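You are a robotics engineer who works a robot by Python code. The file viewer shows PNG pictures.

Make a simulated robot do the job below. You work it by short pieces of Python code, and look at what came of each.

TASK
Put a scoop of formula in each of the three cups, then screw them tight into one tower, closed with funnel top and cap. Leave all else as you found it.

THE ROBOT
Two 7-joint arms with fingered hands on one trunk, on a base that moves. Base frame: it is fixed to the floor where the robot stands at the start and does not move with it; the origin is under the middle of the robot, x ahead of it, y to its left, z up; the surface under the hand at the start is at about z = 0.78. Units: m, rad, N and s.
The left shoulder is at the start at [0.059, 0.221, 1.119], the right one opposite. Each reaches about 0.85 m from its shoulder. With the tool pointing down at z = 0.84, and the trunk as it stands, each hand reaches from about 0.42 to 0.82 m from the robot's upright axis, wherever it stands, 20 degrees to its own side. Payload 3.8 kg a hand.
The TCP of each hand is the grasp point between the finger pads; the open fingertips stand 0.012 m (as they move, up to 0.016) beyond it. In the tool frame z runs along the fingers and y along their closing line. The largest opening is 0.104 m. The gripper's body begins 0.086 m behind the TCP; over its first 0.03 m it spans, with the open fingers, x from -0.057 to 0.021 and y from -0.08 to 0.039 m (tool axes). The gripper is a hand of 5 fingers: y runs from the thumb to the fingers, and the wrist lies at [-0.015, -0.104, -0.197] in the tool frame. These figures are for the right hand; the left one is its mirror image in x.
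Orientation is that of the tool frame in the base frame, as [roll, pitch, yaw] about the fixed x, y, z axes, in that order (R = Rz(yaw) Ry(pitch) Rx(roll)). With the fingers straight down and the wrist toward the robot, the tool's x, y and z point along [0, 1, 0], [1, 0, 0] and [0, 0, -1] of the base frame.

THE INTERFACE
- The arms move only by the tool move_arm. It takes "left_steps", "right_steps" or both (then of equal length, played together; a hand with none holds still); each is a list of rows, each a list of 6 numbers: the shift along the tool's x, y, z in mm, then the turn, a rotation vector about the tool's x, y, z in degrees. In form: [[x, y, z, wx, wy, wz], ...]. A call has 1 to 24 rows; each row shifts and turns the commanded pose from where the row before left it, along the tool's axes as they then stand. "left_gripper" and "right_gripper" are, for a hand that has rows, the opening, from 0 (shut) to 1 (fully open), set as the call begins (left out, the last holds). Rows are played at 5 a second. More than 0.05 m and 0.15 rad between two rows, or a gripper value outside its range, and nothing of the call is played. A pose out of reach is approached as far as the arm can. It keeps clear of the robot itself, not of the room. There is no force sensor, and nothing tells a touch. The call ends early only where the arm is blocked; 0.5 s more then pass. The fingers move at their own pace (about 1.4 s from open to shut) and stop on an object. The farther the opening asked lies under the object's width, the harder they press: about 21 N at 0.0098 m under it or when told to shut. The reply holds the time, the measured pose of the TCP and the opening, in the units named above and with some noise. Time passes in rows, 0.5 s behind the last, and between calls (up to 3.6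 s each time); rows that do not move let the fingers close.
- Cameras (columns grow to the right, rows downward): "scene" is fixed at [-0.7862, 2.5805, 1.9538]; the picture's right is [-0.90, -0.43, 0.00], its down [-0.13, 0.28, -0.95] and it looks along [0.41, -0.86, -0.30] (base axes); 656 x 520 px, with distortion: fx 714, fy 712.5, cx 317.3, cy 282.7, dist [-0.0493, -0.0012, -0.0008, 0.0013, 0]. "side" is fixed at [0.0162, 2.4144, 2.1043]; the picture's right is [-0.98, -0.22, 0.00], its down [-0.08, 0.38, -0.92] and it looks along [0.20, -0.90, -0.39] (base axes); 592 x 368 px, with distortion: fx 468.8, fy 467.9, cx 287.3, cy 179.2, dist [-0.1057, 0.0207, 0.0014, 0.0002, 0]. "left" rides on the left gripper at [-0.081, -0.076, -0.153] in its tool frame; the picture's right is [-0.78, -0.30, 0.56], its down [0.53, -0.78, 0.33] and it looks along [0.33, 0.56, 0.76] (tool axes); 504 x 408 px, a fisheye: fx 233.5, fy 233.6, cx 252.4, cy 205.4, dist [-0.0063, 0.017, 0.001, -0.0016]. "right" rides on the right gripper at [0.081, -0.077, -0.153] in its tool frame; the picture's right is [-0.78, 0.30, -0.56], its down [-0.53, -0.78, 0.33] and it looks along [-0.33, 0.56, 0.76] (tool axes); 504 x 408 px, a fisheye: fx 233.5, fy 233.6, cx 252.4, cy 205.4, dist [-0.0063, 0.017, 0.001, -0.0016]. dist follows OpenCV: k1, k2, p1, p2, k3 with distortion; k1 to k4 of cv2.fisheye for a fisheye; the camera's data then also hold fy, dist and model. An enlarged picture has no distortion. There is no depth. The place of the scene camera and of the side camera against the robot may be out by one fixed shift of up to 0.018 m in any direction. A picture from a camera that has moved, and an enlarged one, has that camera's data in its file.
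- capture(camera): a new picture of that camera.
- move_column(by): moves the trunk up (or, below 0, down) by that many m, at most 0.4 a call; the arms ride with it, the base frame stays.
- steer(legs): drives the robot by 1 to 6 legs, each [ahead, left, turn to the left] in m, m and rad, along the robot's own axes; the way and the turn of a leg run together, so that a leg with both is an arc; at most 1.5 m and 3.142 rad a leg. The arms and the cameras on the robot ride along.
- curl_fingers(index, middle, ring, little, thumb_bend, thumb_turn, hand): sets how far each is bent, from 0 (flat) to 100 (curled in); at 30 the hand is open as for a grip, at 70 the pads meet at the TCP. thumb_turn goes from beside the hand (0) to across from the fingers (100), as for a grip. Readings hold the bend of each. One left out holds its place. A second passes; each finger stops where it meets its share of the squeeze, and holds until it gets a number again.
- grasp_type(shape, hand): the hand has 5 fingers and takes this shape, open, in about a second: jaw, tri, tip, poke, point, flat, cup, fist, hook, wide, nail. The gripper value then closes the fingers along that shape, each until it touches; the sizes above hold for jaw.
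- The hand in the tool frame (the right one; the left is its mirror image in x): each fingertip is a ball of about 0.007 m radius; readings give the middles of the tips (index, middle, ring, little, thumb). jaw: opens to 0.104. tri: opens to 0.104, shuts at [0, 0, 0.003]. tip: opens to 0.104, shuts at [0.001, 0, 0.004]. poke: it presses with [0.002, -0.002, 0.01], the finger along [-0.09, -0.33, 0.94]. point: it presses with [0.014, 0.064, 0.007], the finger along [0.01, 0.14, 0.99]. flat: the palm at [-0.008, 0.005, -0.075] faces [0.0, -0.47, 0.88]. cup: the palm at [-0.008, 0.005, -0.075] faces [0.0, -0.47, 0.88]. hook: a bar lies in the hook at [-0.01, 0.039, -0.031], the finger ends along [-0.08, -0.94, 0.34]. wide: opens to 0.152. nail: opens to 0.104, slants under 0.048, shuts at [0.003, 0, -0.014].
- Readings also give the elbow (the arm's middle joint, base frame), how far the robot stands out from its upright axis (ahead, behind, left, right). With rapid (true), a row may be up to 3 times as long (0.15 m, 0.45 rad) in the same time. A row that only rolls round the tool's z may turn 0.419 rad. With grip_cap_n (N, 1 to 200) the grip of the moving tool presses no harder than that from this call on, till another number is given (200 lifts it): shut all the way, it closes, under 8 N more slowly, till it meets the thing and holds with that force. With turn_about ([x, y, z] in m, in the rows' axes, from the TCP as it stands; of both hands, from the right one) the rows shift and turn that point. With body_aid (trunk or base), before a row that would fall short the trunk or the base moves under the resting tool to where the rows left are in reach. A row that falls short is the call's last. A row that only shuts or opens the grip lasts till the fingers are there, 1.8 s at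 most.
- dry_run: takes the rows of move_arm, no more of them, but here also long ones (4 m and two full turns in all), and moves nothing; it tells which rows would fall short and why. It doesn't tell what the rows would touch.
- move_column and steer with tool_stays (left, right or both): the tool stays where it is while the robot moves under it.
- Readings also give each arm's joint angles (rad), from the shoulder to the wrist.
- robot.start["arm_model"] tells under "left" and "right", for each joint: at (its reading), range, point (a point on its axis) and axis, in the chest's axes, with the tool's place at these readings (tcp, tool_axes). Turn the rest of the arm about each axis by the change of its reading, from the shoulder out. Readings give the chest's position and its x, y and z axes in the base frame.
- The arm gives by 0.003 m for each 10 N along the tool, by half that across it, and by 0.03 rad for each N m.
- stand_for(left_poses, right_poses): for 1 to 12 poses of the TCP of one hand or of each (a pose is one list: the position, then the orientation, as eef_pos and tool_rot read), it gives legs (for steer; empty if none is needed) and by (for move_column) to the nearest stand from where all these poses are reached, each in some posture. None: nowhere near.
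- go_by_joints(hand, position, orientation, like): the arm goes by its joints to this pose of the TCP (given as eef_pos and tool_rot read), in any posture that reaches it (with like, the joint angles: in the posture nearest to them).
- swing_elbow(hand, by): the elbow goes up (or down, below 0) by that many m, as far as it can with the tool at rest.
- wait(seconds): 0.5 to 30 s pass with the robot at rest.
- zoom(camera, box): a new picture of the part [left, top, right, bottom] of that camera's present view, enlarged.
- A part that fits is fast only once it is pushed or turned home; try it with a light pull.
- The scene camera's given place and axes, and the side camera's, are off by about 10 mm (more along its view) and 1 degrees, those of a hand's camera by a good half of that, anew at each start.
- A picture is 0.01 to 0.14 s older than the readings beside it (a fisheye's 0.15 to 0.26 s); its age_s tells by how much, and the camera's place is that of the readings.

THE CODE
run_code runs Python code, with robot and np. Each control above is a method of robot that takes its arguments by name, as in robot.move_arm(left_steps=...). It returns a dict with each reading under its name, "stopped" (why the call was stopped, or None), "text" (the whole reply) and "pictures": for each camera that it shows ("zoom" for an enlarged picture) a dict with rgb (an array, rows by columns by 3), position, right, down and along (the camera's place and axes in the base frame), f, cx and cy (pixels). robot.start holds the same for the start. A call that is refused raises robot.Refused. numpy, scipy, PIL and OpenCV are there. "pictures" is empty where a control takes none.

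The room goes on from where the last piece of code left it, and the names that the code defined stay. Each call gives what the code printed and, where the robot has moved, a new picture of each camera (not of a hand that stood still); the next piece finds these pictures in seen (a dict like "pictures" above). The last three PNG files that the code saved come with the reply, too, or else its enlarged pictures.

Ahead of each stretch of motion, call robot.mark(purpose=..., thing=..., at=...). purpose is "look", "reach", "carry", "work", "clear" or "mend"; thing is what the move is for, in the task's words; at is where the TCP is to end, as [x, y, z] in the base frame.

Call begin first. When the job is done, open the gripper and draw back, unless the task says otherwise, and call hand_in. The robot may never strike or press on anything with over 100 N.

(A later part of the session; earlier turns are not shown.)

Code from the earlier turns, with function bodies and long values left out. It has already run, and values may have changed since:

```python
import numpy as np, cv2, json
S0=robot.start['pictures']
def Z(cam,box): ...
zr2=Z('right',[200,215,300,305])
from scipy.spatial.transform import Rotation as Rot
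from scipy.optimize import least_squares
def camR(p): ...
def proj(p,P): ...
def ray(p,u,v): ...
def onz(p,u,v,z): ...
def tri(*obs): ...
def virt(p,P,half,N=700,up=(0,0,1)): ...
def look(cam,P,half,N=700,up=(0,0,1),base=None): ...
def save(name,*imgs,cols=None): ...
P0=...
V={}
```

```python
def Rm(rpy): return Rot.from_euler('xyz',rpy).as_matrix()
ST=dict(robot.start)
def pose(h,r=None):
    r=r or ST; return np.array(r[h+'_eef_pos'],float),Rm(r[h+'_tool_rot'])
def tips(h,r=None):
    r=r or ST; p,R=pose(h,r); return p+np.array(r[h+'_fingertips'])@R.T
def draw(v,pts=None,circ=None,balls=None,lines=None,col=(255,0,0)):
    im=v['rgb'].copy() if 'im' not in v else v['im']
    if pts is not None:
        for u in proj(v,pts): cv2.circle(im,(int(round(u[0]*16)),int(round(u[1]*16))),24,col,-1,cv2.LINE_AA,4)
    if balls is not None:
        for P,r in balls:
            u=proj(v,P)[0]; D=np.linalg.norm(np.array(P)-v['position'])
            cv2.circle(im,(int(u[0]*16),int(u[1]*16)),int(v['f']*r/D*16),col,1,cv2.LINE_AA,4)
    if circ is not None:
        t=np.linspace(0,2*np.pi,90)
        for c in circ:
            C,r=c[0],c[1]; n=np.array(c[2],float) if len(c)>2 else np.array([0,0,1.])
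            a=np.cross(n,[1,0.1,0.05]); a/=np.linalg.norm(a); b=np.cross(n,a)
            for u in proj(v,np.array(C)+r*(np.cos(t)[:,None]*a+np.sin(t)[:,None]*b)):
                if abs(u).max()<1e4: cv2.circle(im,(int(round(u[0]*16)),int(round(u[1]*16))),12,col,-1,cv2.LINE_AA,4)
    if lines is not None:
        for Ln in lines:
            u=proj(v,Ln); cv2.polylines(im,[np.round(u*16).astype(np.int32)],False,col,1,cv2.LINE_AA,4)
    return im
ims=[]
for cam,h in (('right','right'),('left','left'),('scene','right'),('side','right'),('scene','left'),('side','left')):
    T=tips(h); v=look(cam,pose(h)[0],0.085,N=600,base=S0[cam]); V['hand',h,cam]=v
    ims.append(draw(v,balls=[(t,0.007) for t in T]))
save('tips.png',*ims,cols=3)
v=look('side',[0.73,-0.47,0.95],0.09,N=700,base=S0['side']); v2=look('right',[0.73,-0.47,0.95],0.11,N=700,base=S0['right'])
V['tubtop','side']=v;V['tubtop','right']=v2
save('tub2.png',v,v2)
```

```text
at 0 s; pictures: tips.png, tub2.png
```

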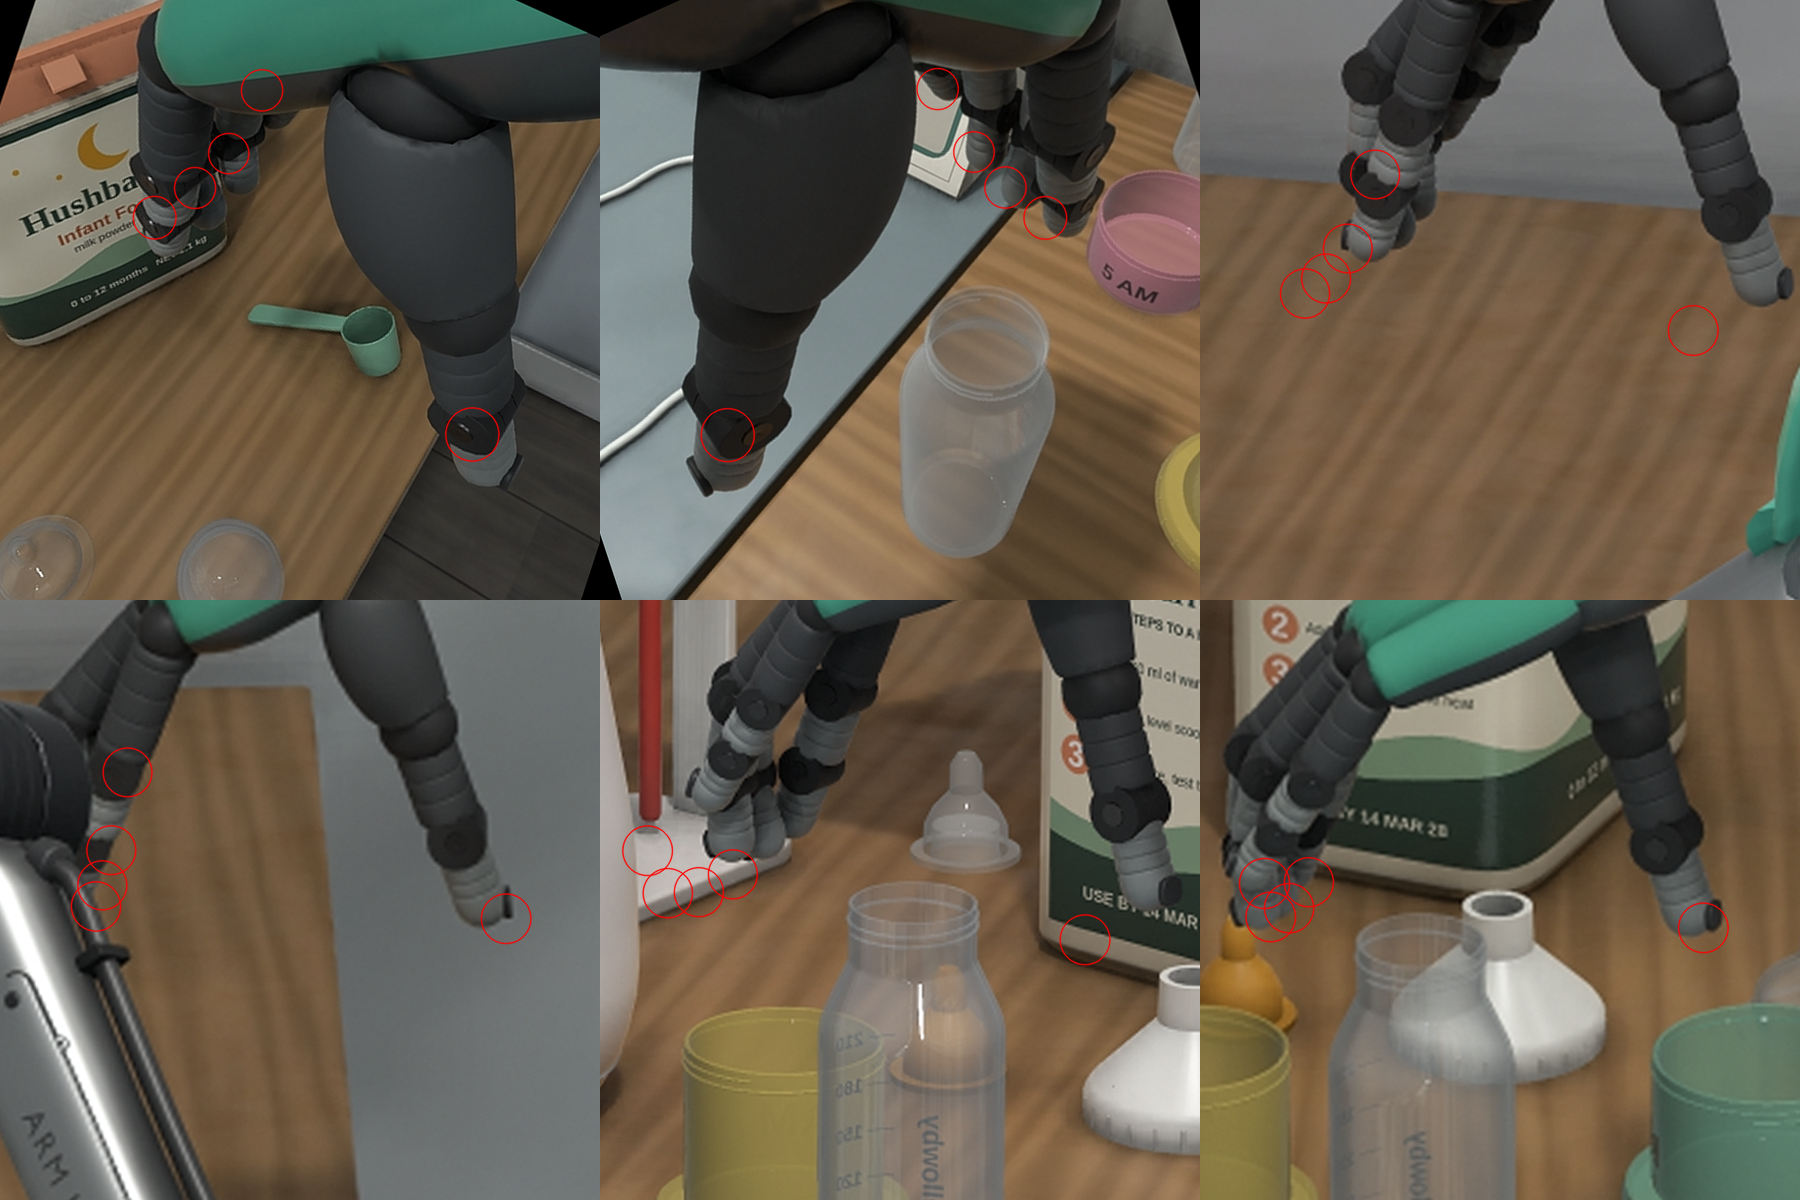

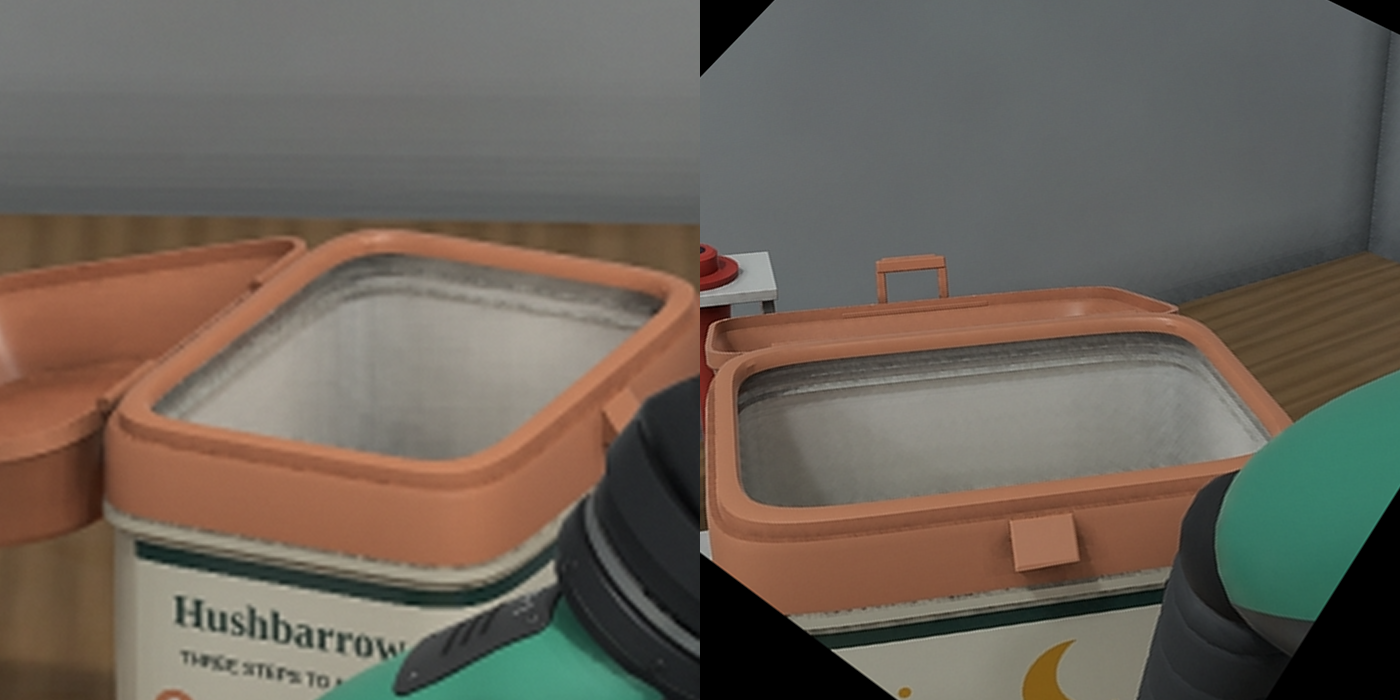

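```python
CAMS=['left','right','side','scene']
CAL={c:np.zeros(6) for c in CAMS}
def tag(v,cam,base):
    v['cam']=cam; v['R0']=camR(base); return v
for k,v in V.items(): tag(v,k[-1],S0[k[-1]])
for c in CAMS: tag(S0[c],c,S0[c])
def cor(v,cal=None,extra=None):
    c=(cal or CAL)[v['cam']].copy()
    if extra is not None: c=c+extra
    R0=v['R0']; dR=R0.T@Rot.from_rotvec(c[3:]).as_matrix()@R0
    w=dict(v); w['position']=np.array(v['position'])+R0.T@c[:3]
    for a in ('right','down','along'): w[a]=dR@np.array(v[a])
    return w
TT=np.linspace(0,2*np.pi,180,endpoint=False); CIRC=np.stack([np.cos(TT),np.sin(TT),0*TT],1)
def ext(v,C,r):
    u=proj(v,np.array(C)+r*CIRC); return np.array([u[:,0].min(),u[:,0].max(),u[:,1].min(),u[:,1].max()])
N_=None
EXT=[
('pink','rim','left',[89,442,47,291]),('pink','rim','right',[64,403,123,298]),('pink','rim','side',[61,396,93,242]),('pink','rim','scene',[147,482,41,160]),
('pink','bot','left',[N_,N_,N_,404]),('pink','bot','right',[N_,N_,N_,433]),('pink','bot','side',[N_,N_,N_,387]),('pink','bot','scene',[N_,N_,N_,313]),
('yellow','rim','left',[114,389,37,257]),('yellow','rim','right',[103,360,94,249]),('yellow','rim','side',[77,330,83,196]),('yellow','rim','scene',[165,417,30,118]),
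('yellow','bot','left',[98,406,N_,426]),('yellow','bot','right',[77,385,N_,470]),('yellow','bot','side',[43,365,N_,446]),('yellow','bot','scene',[129,N_,N_,378]),
('green','rim','left',[81,403,43,351]),('green','rim','right',[81,385,74,321]),('green','rim','side',[62,356,82,211]),('green','rim','scene',[148,N_,41,N_]),
('green','bot','left',[70,412,N_,427]),('green','bot','right',[64,402,N_,467]),('green','bot','side',[28,393,N_,434]),('green','bot','scene',[112,N_,N_,N_]),
('funnel','rim','left',[183,279,117,189]),('funnel','rim','right',[195,289,175,245]),('funnel','rim','side',[141,234,155,196]),('funnel','rim','scene',[239,332,100,130]),
('funnel','bot','left',[97,366,N_,384]),('funnel','bot','right',[110,373,N_,436]),('funnel','bot','side',[N_,331,N_,406]),('funnel','bot','scene',[143,427,N_,345]),
('cap','rim','left',[172,296,184,297]),('cap','rim','right',[177,296,183,292]),('cap','rim','side',[149,269,N_,272]),
('cap','bot','left',[N_,N_,N_,316]),('cap','bot','right',[N_,N_,N_,312]),('cap','bot','side',[149,N_,N_,323])]
TR,TL=tips('right'),tips('left')
KN=[(V['hand','right','right'],TR[4],484,460),(V['hand','right','right'],TR[0],168,235),(V['hand','right','right'],TR[1],207,208),(V['hand','right','right'],TR[2],241,174),
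(V['hand','left','left'],TL[4],133,463),(V['hand','left','left'],TL[0],460,215),(V['hand','left','left'],TL[2],385,150),
(V['hand','right','scene'],TR[4],559,282),(V['hand','right','scene'],TR[0],172,237),(V['hand','right','side'],TR[4],481,302),
(V['hand','left','scene'],TL[4],548,285),(V['hand','left','scene'],TL[2],132,237),(V['hand','left','scene'],TL[3],112,188),(V['hand','left','side'],TL[4],488,312)]
names=['pink','yellow','green','funnel','cap']
x0=[0]*24+[0.78]
for n,(h,r,rb) in zip(names,[(0.04,0.04,0.039),(0.06,0.03,0.038),(0.052,0.035,0.043),(0.048,0.011,0.033),(0.015,0.014,0.014)]): x0+=[P0[n][0],P0[n][1],h,r,rb]
def unpack(x): return {c:x[6*i:6*i+6] for i,c in enumerate(CAMS)},x[24],{n:x[25+5*i:30+5*i] for i,n in enumerate(names)}
def res(x):
    cal,zt,O=unpack(x); r=[]
    for n,w,c,e in EXT:
        o=O[n]; v=cor(V[n,c],cal)
        m=ext(v,[o[0],o[1],zt+o[2]],o[3]) if w=='rim' else ext(v,[o[0],o[1],zt],o[4])
        r+=[(m[i]-e[i])/(1.5 if w=='rim' else 2.5) for i in range(4) if e[i] is not None]
    for v,P,u,w in KN: r+=list((proj(cor(v,cal),P)[0]-[u,w])/4)
    for c in CAMS:
        s=[0.005]*3+[0.008]*3 if c in('left','right') else [0.015]*3+[0.015]*3
        r+=list(cal[c]/s)
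    r.append((zt-0.78)/0.005); r.append((O['cap'][3]-O['cap'][4])/0.0003)
    return np.array(r)
s=least_squares(res,np.array(x0,float),x_scale=0.01)
cal,zt,O=unpack(s.x); print(np.sqrt(np.mean(s.fun**2)),zt); 
sd=np.sqrt(np.diag(np.linalg.inv(s.jac.T@s.jac))); print(sd[24:])
for c in CAMS: print(c,cal[c]*1000)
for n in names: print(n,O[n])
print(np.round(s.fun,1))
CAL.update({c:cal[c].copy() for c in CAMS}); ZT=zt
```

```text
0.5701449631167542 0.7800098892242694
[0.0008 0.0008 0.0008 0.0004 0.0001 0.0008 0.0007 0.0006 0.0003 0.0001 0.0002 0.0005 0.0006 0.0004 0.0001 0.0002 0.0006 0.0006 0.0003 0.0001 0.0002 0.0005
 0.0007 0.0005 0.0001 0.0003]
left [-4.2505  2.9941 11.6747 -7.3444  6.8532  8.6777]
right [ 3.9337 -4.9148 -2.6258  4.9129  3.2124 -2.2088]
side [ -4.3441   2.4289 -12.3195  -0.4945   3.1219   4.3076]
scene [ 0.8709 -2.9087 -9.3995 -5.6586 -6.026  -9.356 ]
pink [0.8044 0.0128 0.0398 0.0401 0.0381]
yellow [ 0.706  -0.1038  0.0626  0.0302  0.039 ]
green [ 0.5378 -0.1542  0.0547  0.0351  0.044 ]
funnel [ 0.6467 -0.2596  0.0456  0.0111  0.0342]
cap [ 0.4378 -0.1709  0.0136  0.0146  0.0146]
[-0.5  0.5  0.4  0.7  0.3  0.3  0.3 -1.8  0.3  0.  -0.6  0.9  0.1 -0.2  0.6 -0.2 -0.5  0.7  0.2 -0.2  0.1  0.2 -0.8  0.8 -0.4 -0.3  0.1  0.4 -0.2 -0.7  1.
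 -1.3 -0.   0.   0.6 -0.8  0.3 -0.9 -0.2  0.4 -0.2  1.8 -0.1  0.1 -0.1 -0.7 -0.8 -1.1  0.6 -0.6  0.2 -0.2 -0.4  0.5 -0.3  0.2 -0.4  0.7 -0.3  0.9 -0.1 -0.2
 -0.3  0.4  0.1  0.1  0.4 -0.  -0.5 -0.5 -0.1  0.1  0.3 -0.4  1.1  0.2 -0.2 -0.5 -0.1  0.5  0.   0.3 -1.1  0.3 -0.2  0.   0.6 -0.2  0.  -0.4 -0.1  0.5 -0.2
 -0.3  0.7 -0.3 -0.5 -0.8  0.1 -0.4 -0.3  0.2  0.2 -0.2  0.1 -0.3 -0.2  0.6  0.1  0.3 -0.2  0.1 -0.1 -0.4 -1.2  0.   0.7  0.1 -0.1 -0.2 -0.1 -1.1 -1.3  0.9
  0.9  0.4 -0.2  0.3 -0.6  0.3  0.5  0.5  0.1 -0.3  0.2 -0.2 -0.4 -0.1  1.2  0.4  0.  -0.9  0.6  2.3 -0.9  0.9  1.1  0.8 -1.  -0.5  0.6  0.4 -0.3 -0.3  0.2
 -0.8 -0.   0.2  0.3  0.1 -0.2 -0.6 -0.4 -0.4 -0.6  0.   0. ]
at 0 s; pictures: none, as the robot has not moved
```

```python
OBJ={n:O[n].copy() for n in names}
vs,vr=cor(V['tubtop','side']),cor(V['tubtop','right'])
ps=[(152,410),(200,370),(270,313),(330,266),(372,254),(430,262),(520,277),(620,294),(660,312),(620,352),(560,400),(490,450),(440,460),(350,448),(250,432),(180,421)]
pr=[(u-700,v) for u,v in [(737,400),(760,372),(850,358),(950,346),(1050,337),(1150,331),(1190,343),(1230,395),(1265,440),(1230,460),(1100,478),(950,495),(820,507),(765,503),(742,470)]]
def sdrr(q,a,b,r):
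    d=np.abs(q)-[a-r,b-r]; return np.linalg.norm(np.maximum(d,0),axis=-1)+np.minimum(d.max(-1),0)-r
def rt(x):
    cx,cy,z,yaw,a,b,r=x; R=Rm([0,0,yaw])[:2,:2]; out=[]
    for v,pp in ((vs,ps),(vr,pr)):
        q=(np.array([onz(v,u,w,z)[:2] for u,w in pp])-[cx,cy])@R; out+=list(sdrr(q,a,b,r))
    return np.array(out)
s=least_squares(rt,[0.73,-0.47,0.96,-0.3,0.05,0.08,0.015],x_scale=0.01); TUB=s.x; print('tub',TUB,np.degrees(TUB[3]),np.abs(s.fun).max())
sr,sc,ss=cor(V['scoop','right']),cor(V['scoop','scene']),cor(V['scoop','side'])
def circ3(C,r,n):
    n=np.array(n,float);n/=np.linalg.norm(n);a=np.cross(n,[1,0.1,0.05]); a/=np.linalg.norm(a); b=np.cross(n,a)
    return np.array(C)+r*(np.cos(TT)[:,None]*a+np.sin(TT)[:,None]*b)
def ext3(v,C,r,n):
    u=proj(v,circ3(C,r,n)); return np.array([u[:,0].min(),u[:,0].max(),u[:,1].min(),u[:,1].max()])
def sframe(yaw,tilt,roll=0): return Rm([roll,-tilt,yaw])   # x: handle->bowl, z: opening
def rs(x):
    C=x[:3];R=sframe(x[3],x[4]);r,rb,dp,Lh=x[5:9];o=[]
    o+=list(ext3(sr,C,r,R[:,2])-[354,488,238,337]); o+=list(ext3(sc,C,r,R[:,2])-[415,536,127,182])
    B=C-dp*R[:,2]; e=ext3(sr,B,rb,R[:,2]); o+=[e[1]-507,e[3]-414]; e=ext3(sc,B,rb,R[:,2]); o+=[e[1]-568,e[3]-293]
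    E=C-Lh*R[:,0]; o+=list(proj(sr,E)[0]-[124,265])+list(proj(sc,E)[0]-[146,264])+list((proj(ss,E)[0]-[31,328])/2)
    o.append((circ3(B,rb,R[:,2])[:,2].min()-ZT)/0.0005)
    return np.array(o)
s=least_squares(rs,[0.505,-0.49,0.812,np.radians(200),0.35,0.015,0.013,0.03,0.08],x_scale=0.01); SC=s.x
print('scoop',SC,np.degrees(SC[3:5]),np.round(s.fun,1)); Rs0=sframe(SC[3],SC[4]); Cs0=SC[:3]; print('end',Cs0-SC[8]*Rs0[:,0])
def onplane(v,u,w,P,n):
    d=ray(v,u,w);o=v['position'];return o+d*((np.array(P)-o)@n)/(d@n)
for uv in [(145,245),(121,290),(365,268),(353,299),(250,256),(240,295)]: print(uv,(onplane(sr,*uv,Cs0,Rs0[:,2])-Cs0)@Rs0)
# top-down mosaics
def topdown(v,z,x0=0.35,x1=1.1,y0=-0.9,y1=0.2,res=0.001):
    X,Y=np.meshgrid(np.arange(x1,x0,-res),np.arange(y1,y0,-res),indexing='ij')
    m=proj(v,np.stack([X.ravel(),Y.ravel(),0*X.ravel()+z],1)).astype(np.float32).reshape(*X.shape,2)
    im=cv2.remap(v['rgb'],m[...,0],m[...,1],cv2.INTER_CUBIC)
    for x in np.arange(np.ceil(x0*10)/10,x1,0.1):
        r=int((x1-x)/res); im[r,::4]=(255,255,0); cv2.putText(im,f'{x:.1f}',(0,r),0,0.5,(255,255,0))
    for y in np.arange(np.ceil(y0*10)/10,y1,0.1):
        c=min(int((y1-y)/res),im.shape[1]-1); im[::4,c]=(255,255,0); cv2.putText(im,f'{y:.1f}',(c,12),0,0.5,(255,255,0))
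    return im
save('top.png',topdown(cor(S0['right']),ZT),topdown(cor(S0['left']),ZT),cols=1)
```

```text
tub [ 0.6993 -0.4343  0.9607 -0.2052  0.0452  0.0659  0.015 ] -11.757831618962097 0.0035137228253517405
scoop [ 0.5125 -0.4947  0.8117  3.4669  0.3705  0.0152  0.0125  0.0302  0.0828] [198.6379  21.2265] [ 1.8 -3.6 -0.3  3.6 -0.5  0.4 -1.9  1.2 -0.3 -3.1  2.5  0.2 -1.1 -1.6  0.7 -1.1  1.   2.2 -1.9]
end [ 0.5857 -0.47    0.7817]
(145, 245) [-0.0793  0.0064 -0.    ]
(121, 290) [-0.079  -0.0084 -0.    ]
(365, 268) [-0.0158  0.0046  0.    ]
(353, 299) [-0.0152 -0.0048 -0.    ]
(250, 256) [-0.0477  0.0055 -0.    ]
(240, 295) [-0.0451 -0.0066 -0.    ]
at 0 s; pictures: top.png
```

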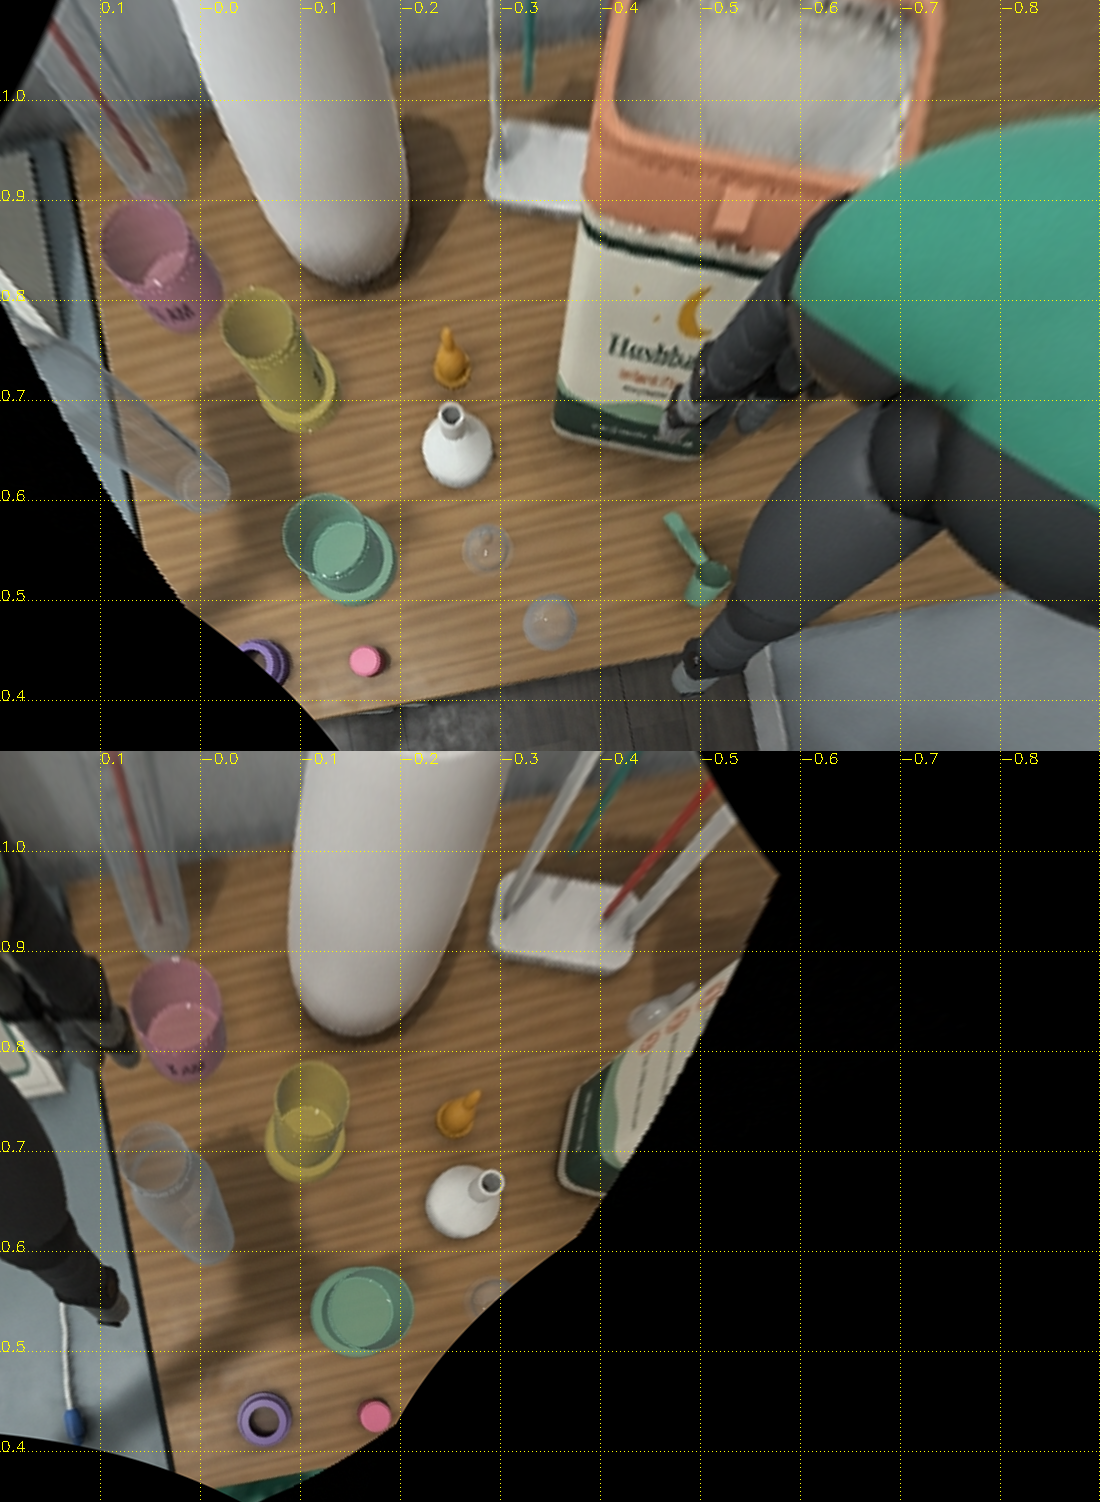

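```python
from scipy.spatial.transform import Slerp
from scipy.interpolate import CubicSpline, PchipInterpolator
CMD={h:pose(h) for h in ('left','right')}
RD=np.array([[0,1,0],[1,0,0],[0,0,-1.]]).T
def Rz(d): return Rot.from_euler('z',d,degrees=True).as_matrix()
def Rax(a,d): a=np.array(a,float); return Rot.from_rotvec(a/np.linalg.norm(a)*np.radians(d)).as_matrix()
def ang(A,B): return np.linalg.norm(Rot.from_matrix(A.T@B).as_rotvec())
def rows_from(start,poses):
    p,R=start; out=[]
    for q,Q in poses:
        out.append([float(a) for a in list(R.T@(np.array(q)-p)*1000)+list(np.degrees(Rot.from_matrix(R.T@Q).as_rotvec()))]); p,R=np.array(q),Q
    return out
def path(start,wps,v=0.035,w=0.12,n=None,ease=True):
    P=[np.array(start[0],float)]+[np.array(a[0],float) for a in wps]; Rs=[start[1]]+[a[1] for a in wps]
    d=[max(np.linalg.norm(P[i+1]-P[i])/v,ang(Rs[i],Rs[i+1])/w,1e-3) for i in range(len(wps))]
    s=np.r_[0,np.cumsum(d)]; f=PchipInterpolator(s,np.array(P)) if len(P)>2 else (lambda t:P[0]+np.outer(t/s[-1],P[1]-P[0]))
    sl=Slerp(s,Rot.from_matrix(np.array(Rs)))
    N=n or int(np.ceil(s[-1]))+(2 if ease else 0)
    while True:
        wt=np.ones(N)
        if ease and N>=4: wt[0]=wt[-1]=0.4; wt[1]=wt[-2]=0.8
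        t=np.clip(np.cumsum(wt)/wt.sum()*s[-1],0,s[-1]); ps=list(zip(f(t),sl(t).as_matrix()))
        r=np.array(rows_from(start,ps))
        if np.linalg.norm(r[:,:3],axis=1).max()<49 and np.linalg.norm(r[:,3:],axis=1).max()<8.5: return ps
        N+=1
LOG=[]
def upd(r):
    global ST; ST=r; LOG.append(r)
    for c,p in r.get('pictures',{}).items():
        if c in CAMS: tag(p,c,p)
def show(r=None,hs=('left','right')):
    r=r or ST
    print('t',r['t'],'stopped',r['stopped'],'chest',r.get('chest position'))
    for h in hs:
        p,R=pose(h,r); print(h,p,'err mm',np.round((p-CMD[h][0])*1000,1),'deg',np.round(np.degrees(Rot.from_matrix(R@CMD[h][1].T).as_rotvec()),1),'w',r[h+'_width'],'bend',r[h+'_bend'],'q',r[h+'_joint angles'],'elbow',r[h+'_elbow'])
def play(left=None,right=None,lg=None,rg=None,**kw):
    ps={'left':left,'right':right}; n=max(len(p) for p in ps.values() if p is not None)
    for h in ps:
        if ps[h] is not None: ps[h]=list(ps[h])+[ps[h][-1]]*(n-len(ps[h]))
    k=int(np.ceil(n/24)); m=int(np.ceil(n/k))
    for i in range(0,n,m):
        a=dict(kw)
        for h,g in (('left',lg),('right',rg)):
            if ps[h] is not None:
                a[h+'_steps']=rows_from(CMD[h],ps[h][i:i+m])
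                if g is not None and i==0: a[h+'_gripper']=float(g)
        r=robot.move_arm(**a); upd(r)
        for h in ps:
            if ps[h] is not None: q,Q=ps[h][i:i+m][-1]; CMD[h]=(np.array(q),Q)
        if r['stopped']: print('STOPPED',r['text']); break
    return r
def cap(cam):
    p=robot.capture(camera=cam)['pictures'][cam]; return tag(p,cam,p)
def view(cam,P,half,N=700,up=(0,0,1),base=None):
    b=base if base is not None else cap(cam)
    # aim with the calibrated camera, return an uncorrected tagged view
    cb=cor(b); Pn=np.array(b['position'])+camR(b).T@(camR(cb)@(np.array(P)-cb['position']))
    return tag(look(cam,Pn,half,N,up,base=b),cam,b)
robot.mark(purpose='look',thing='formula in the tub, from above the scoop',at=[0.555,-0.485,1.05])
r=play(right=path(CMD['right'],[([0.555,-0.485,1.05],RD)]))
show(); print(r['text'])
vt=view('right',[0.70,-0.434,0.93],0.10,N=900); V['tub2','right']=vt
save('a.png',vt)
```

```text
t 2.0 stopped None chest [0.0217, -0.0001, 1.1257]
left [0.5889 0.0023 0.9563] err mm [ 0.1 -0.1 -0.3] deg [0. 0. 0.] w 0.1037 bend [30.0, 30.0, 30.0, 30.0, 30.0, 97.0] q [1.1, 0.051, -0.656, 1.614, 0.215, -1.805, 0.679] elbow [0.3075, 0.2149, 0.9591]
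right [ 0.5542 -0.4828  1.0502] err mm [-0.8  2.2  0.2] deg [-0.1 -0.   0. ] w 0.1037 bend [30.0, 30.0, 30.0, 30.0, 30.0, 97.0] q [-0.113, 1.981, 0.302, 1.489, 1.932, -0.948, 0.052] elbow [0.1218, -0.4878, 1.2293]
t: 2.0
left_eef_pos: [0.5889, 0.0023, 0.9563]
left_tool_rot: [3.141, 0.0, 1.571]
left_width: 0.1037
left_shape: jaw
left_bend: [30.0, 30.0, 30.0, 30.0, 30.0, 97.0]
left_fingertips: [[-0.0062, 0.0575, 0.0034], [0.0117, 0.0587, 0.0036], [0.0276, 0.0599, -0.0007], [0.0435, 0.0574, -0.0185], [0.0001, -0.059, 0.0023]]
left_joint angles: [1.1, 0.051, -0.656, 1.614, 0.215, -1.805, 0.679]
left_elbow: [0.3075, 0.2149, 0.9591]
right_eef_pos: [0.5542, -0.4828, 1.0502]
right_tool_rot: [3.141, 0.001, 1.571]
right_width: 0.1037
right_shape: jaw
right_bend: [30.0, 30.0, 30.0, 30.0, 30.0, 97.0]
right_fingertips: [[0.0062, 0.0576, 0.0033], [-0.012, 0.059, 0.0041], [-0.028, 0.0592, -0.0004], [-0.0428, 0.057, -0.0188], [-0.0001, -0.059, 0.0019]]
right_joint angles: [-0.113, 1.981, 0.302, 1.489, 1.932, -0.948, 0.052]
right_elbow: [0.1218, -0.4878, 1.2293]
right joints allow a turn about the tool's z of: [2.269, -1.222]
trunk travel left (down, up): [-0.2, 0.256]
robot x, y, heading: [-0.0015, 0.0001, 0.002]
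stands out: [0.665, 0.316, 0.295, 0.548]
chest position: [0.0217, -0.0001, 1.1257]
chest axes: [[0.9848, 0.0001, -0.1736], [0.0, 1.0, 0.0001], [0.1736, -0.0001, 0.9848]]
at 2 s; pictures: scene, right, side, a.png
```

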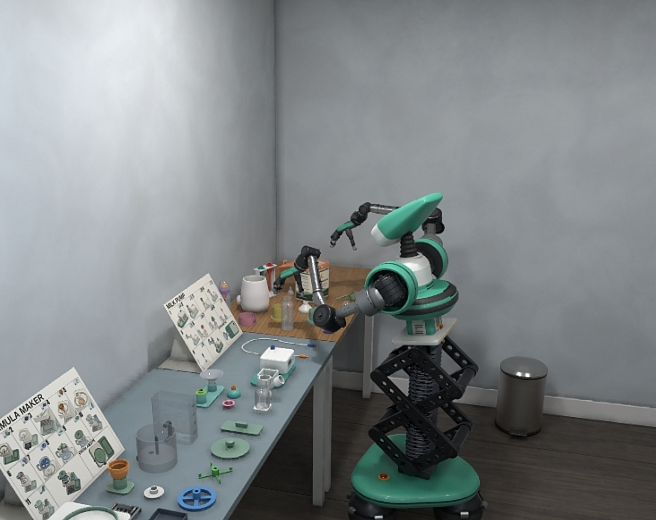

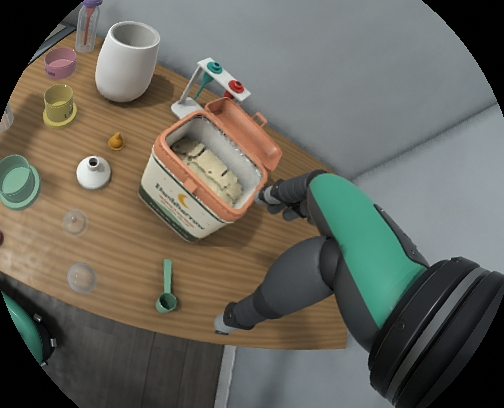

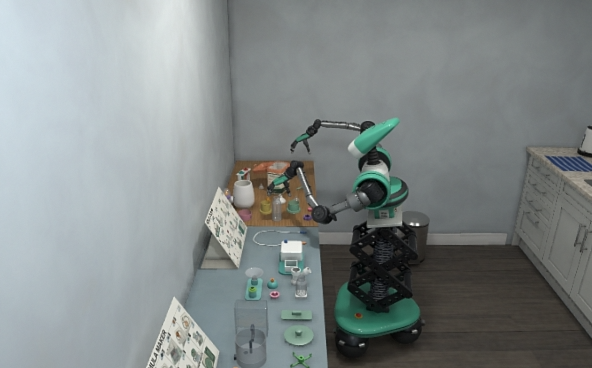

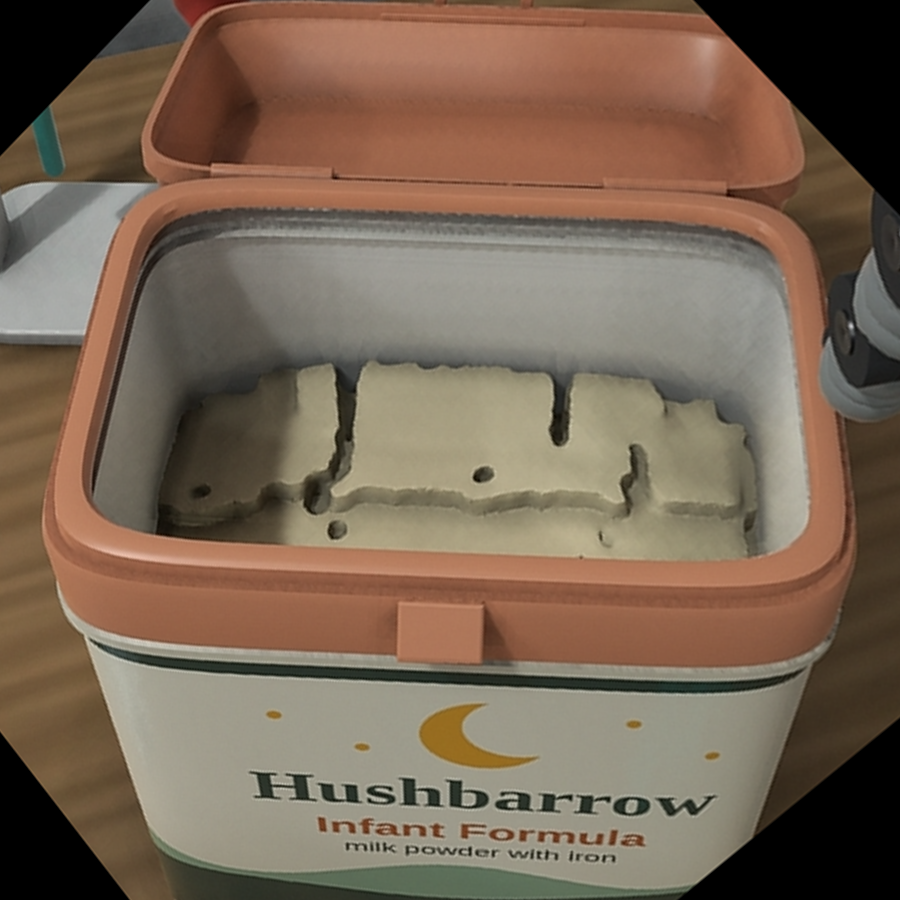

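```python
v2=cor(V['tub2','right'])
p2=[(230,208),(350,210),(500,215),(650,221),(740,228),(780,262),(795,350),(808,480),(800,535),(750,559),(600,557),(400,549),(200,537),(120,526),(90,485),(108,380),(130,270),(165,222)]
def rt(x):
    cx,cy,z,yaw,a,b,r=x; R=Rm([0,0,yaw])[:2,:2]; out=[]
    for v,pp,w_ in ((vs,ps,0.5),(vr,pr,0.5),(v2,p2,1)):
        q=(np.array([onz(v,u,w,z)[:2] for u,w in pp])-[cx,cy])@R; out+=list(w_*sdrr(q,a,b,r))
    return np.array(out)
s=least_squares(rt,TUB,x_scale=0.01,loss='soft_l1',f_scale=0.001); TUB=s.x; print('tub',TUB,np.degrees(TUB[3]),np.round(s.fun*1000,1))
Rt=Rm([0,0,TUB[3]]); Ct=np.array([TUB[0],TUB[1],0])
for z in (0.91,0.90,0.89,0.88,0.87):
    print(z,[np.round((onz(v2,u,w,z)-Ct)@Rt,3)[:2] for u,w in [(450,368),(160,510),(752,520),(450,500),(450,548)]])
R1=cap('right')
vsn=view('right',Cs0-0.035*Rs0[:,0],0.065,N=800,base=R1); V['scoop2','right']=vsn
def scoop_draw(v,C,R,col=(255,0,0)):
    H=np.array([[-0.015,0.0047,0],[-0.083,0.0075,0],[-0.083,-0.0075,0],[-0.015,-0.0047,0]])
    return draw(v,circ=[(C,0.0152,R[:,2]),(C-0.0302*R[:,2],0.0125,R[:,2])],lines=[C+H@R.T],col=col)
vp=view('right',[0.71,-0.434,0.89],0.06,N=800,base=R1)
save('a.png',scoop_draw(cor(vsn),Cs0,Rs0),vp)
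hs=[view(c,np.array(ST['right_eef_pos'])+[-0.04,0,0.09],0.17,N=800) for c in ('scene','side')]
V['h2','scene'],V['h2','side']=hs
save('b.png',*[draw(cor(h),balls=[(t,0.007) for t in tips('right')]) for h in hs])
```

```text
tub [ 0.6967 -0.4343  0.9617 -0.1939  0.0452  0.0694  0.0156] -11.1076396718331 [ 1.5  0.6  1.   1.1 -1.3 -4.3 -4.5 -4.8 -0.8  0.2  0.  -1.1 -1.9 -1.5 -1.3 -0.3  0.2 -0.9 -0.7  0.2 -0.1 -1.  -0.6 -1.2 -0.9 -1.  -0.5 -0.8 -1.7 -1.3  0.1
 -0.7  0.   0.1 -0.2  0.5  0.6  1.1  0.7  1.1  0.5  0.9  1.   0.1  0.2  0.1  0.8  1.7 -0. ]
0.91 [array([0.045, 0.003]), array([-0.002,  0.068]), array([ 0.002, -0.069]), array([0.004, 0.001]), array([-0.009,  0.   ])]
0.9 [array([0.054, 0.003]), array([0.005, 0.07 ]), array([ 0.009, -0.071]), array([0.012, 0.001]), array([-0.002,  0.   ])]
0.89 [array([0.062, 0.004]), array([0.012, 0.073]), array([ 0.017, -0.073]), array([0.019, 0.001]), array([0.004, 0.001])]
0.88 [array([0.071, 0.004]), array([0.02 , 0.075]), array([ 0.024, -0.075]), array([0.026, 0.002]), array([0.011, 0.001])]
0.87 [array([0.08 , 0.004]), array([0.027, 0.078]), array([ 0.031, -0.077]), array([0.034, 0.002]), array([0.018, 0.001])]
at 2 s; pictures: a.png, b.png
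```

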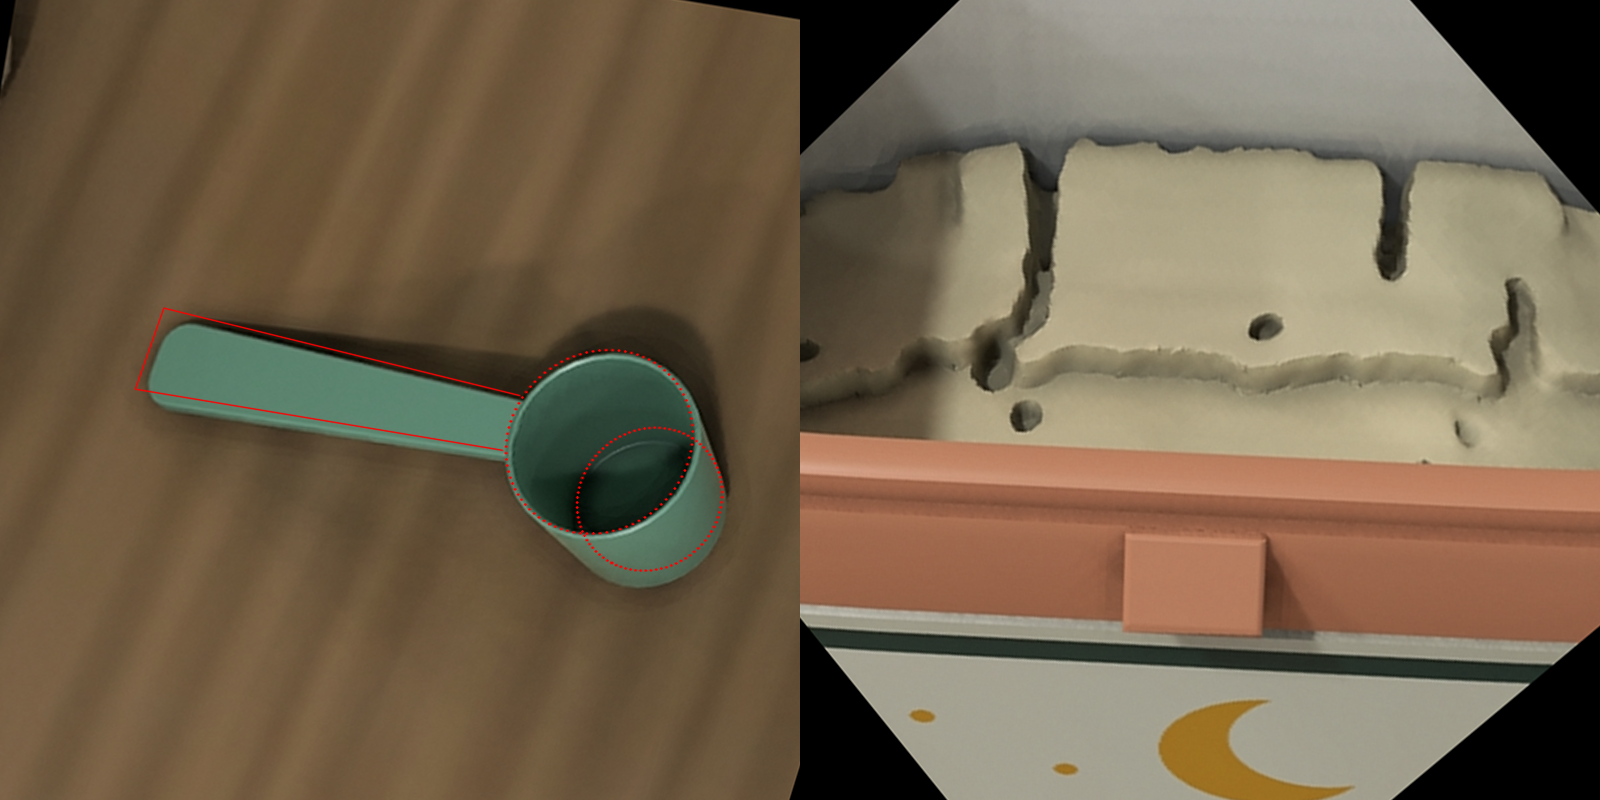

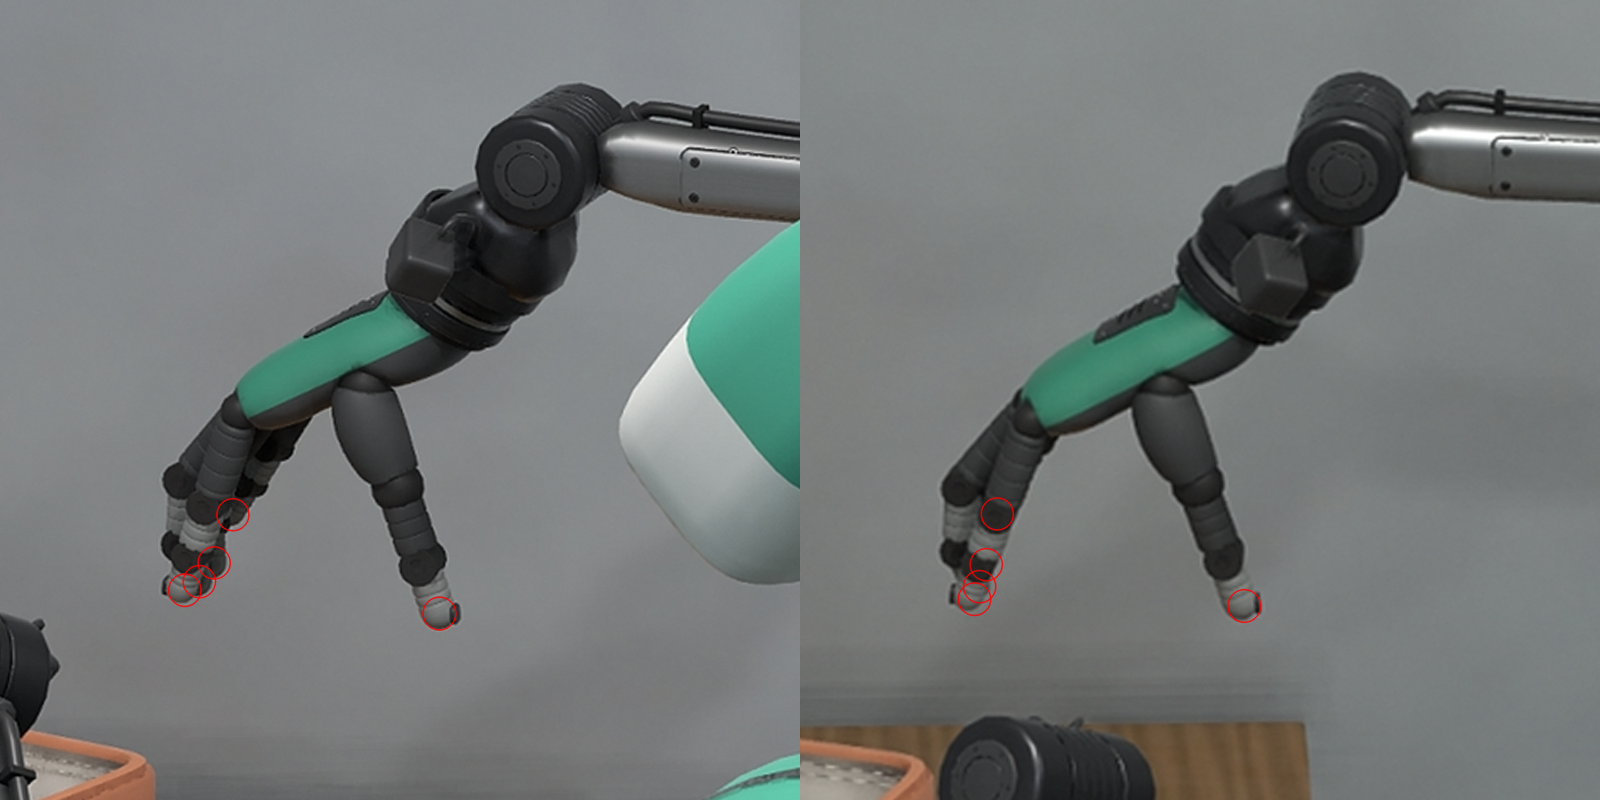

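```python
Sc,Si=cap('scene'),cap('side')
vb1=view('side',[0.15,-0.1,0.4],0.6,N=800,base=Si); vb2=view('scene',[0.15,-0.1,0.4],0.6,N=800,base=Sc)
save('a.png',vb1,vb2)
vo1=view('side',[0.75,0.0,0.88],0.3,N=800,base=Si); vo2=view('scene',[0.75,0.0,0.88],0.3,N=800,base=Sc)
save('b.png',vo1,vo2)
save('c.png',topdown(cor(R1),ZT,x0=0.3,x1=1.25,y0=-1.2,y1=0.3,res=0.0012))
```

```text
at 2 s; pictures: a.png, b.png, c.png
```

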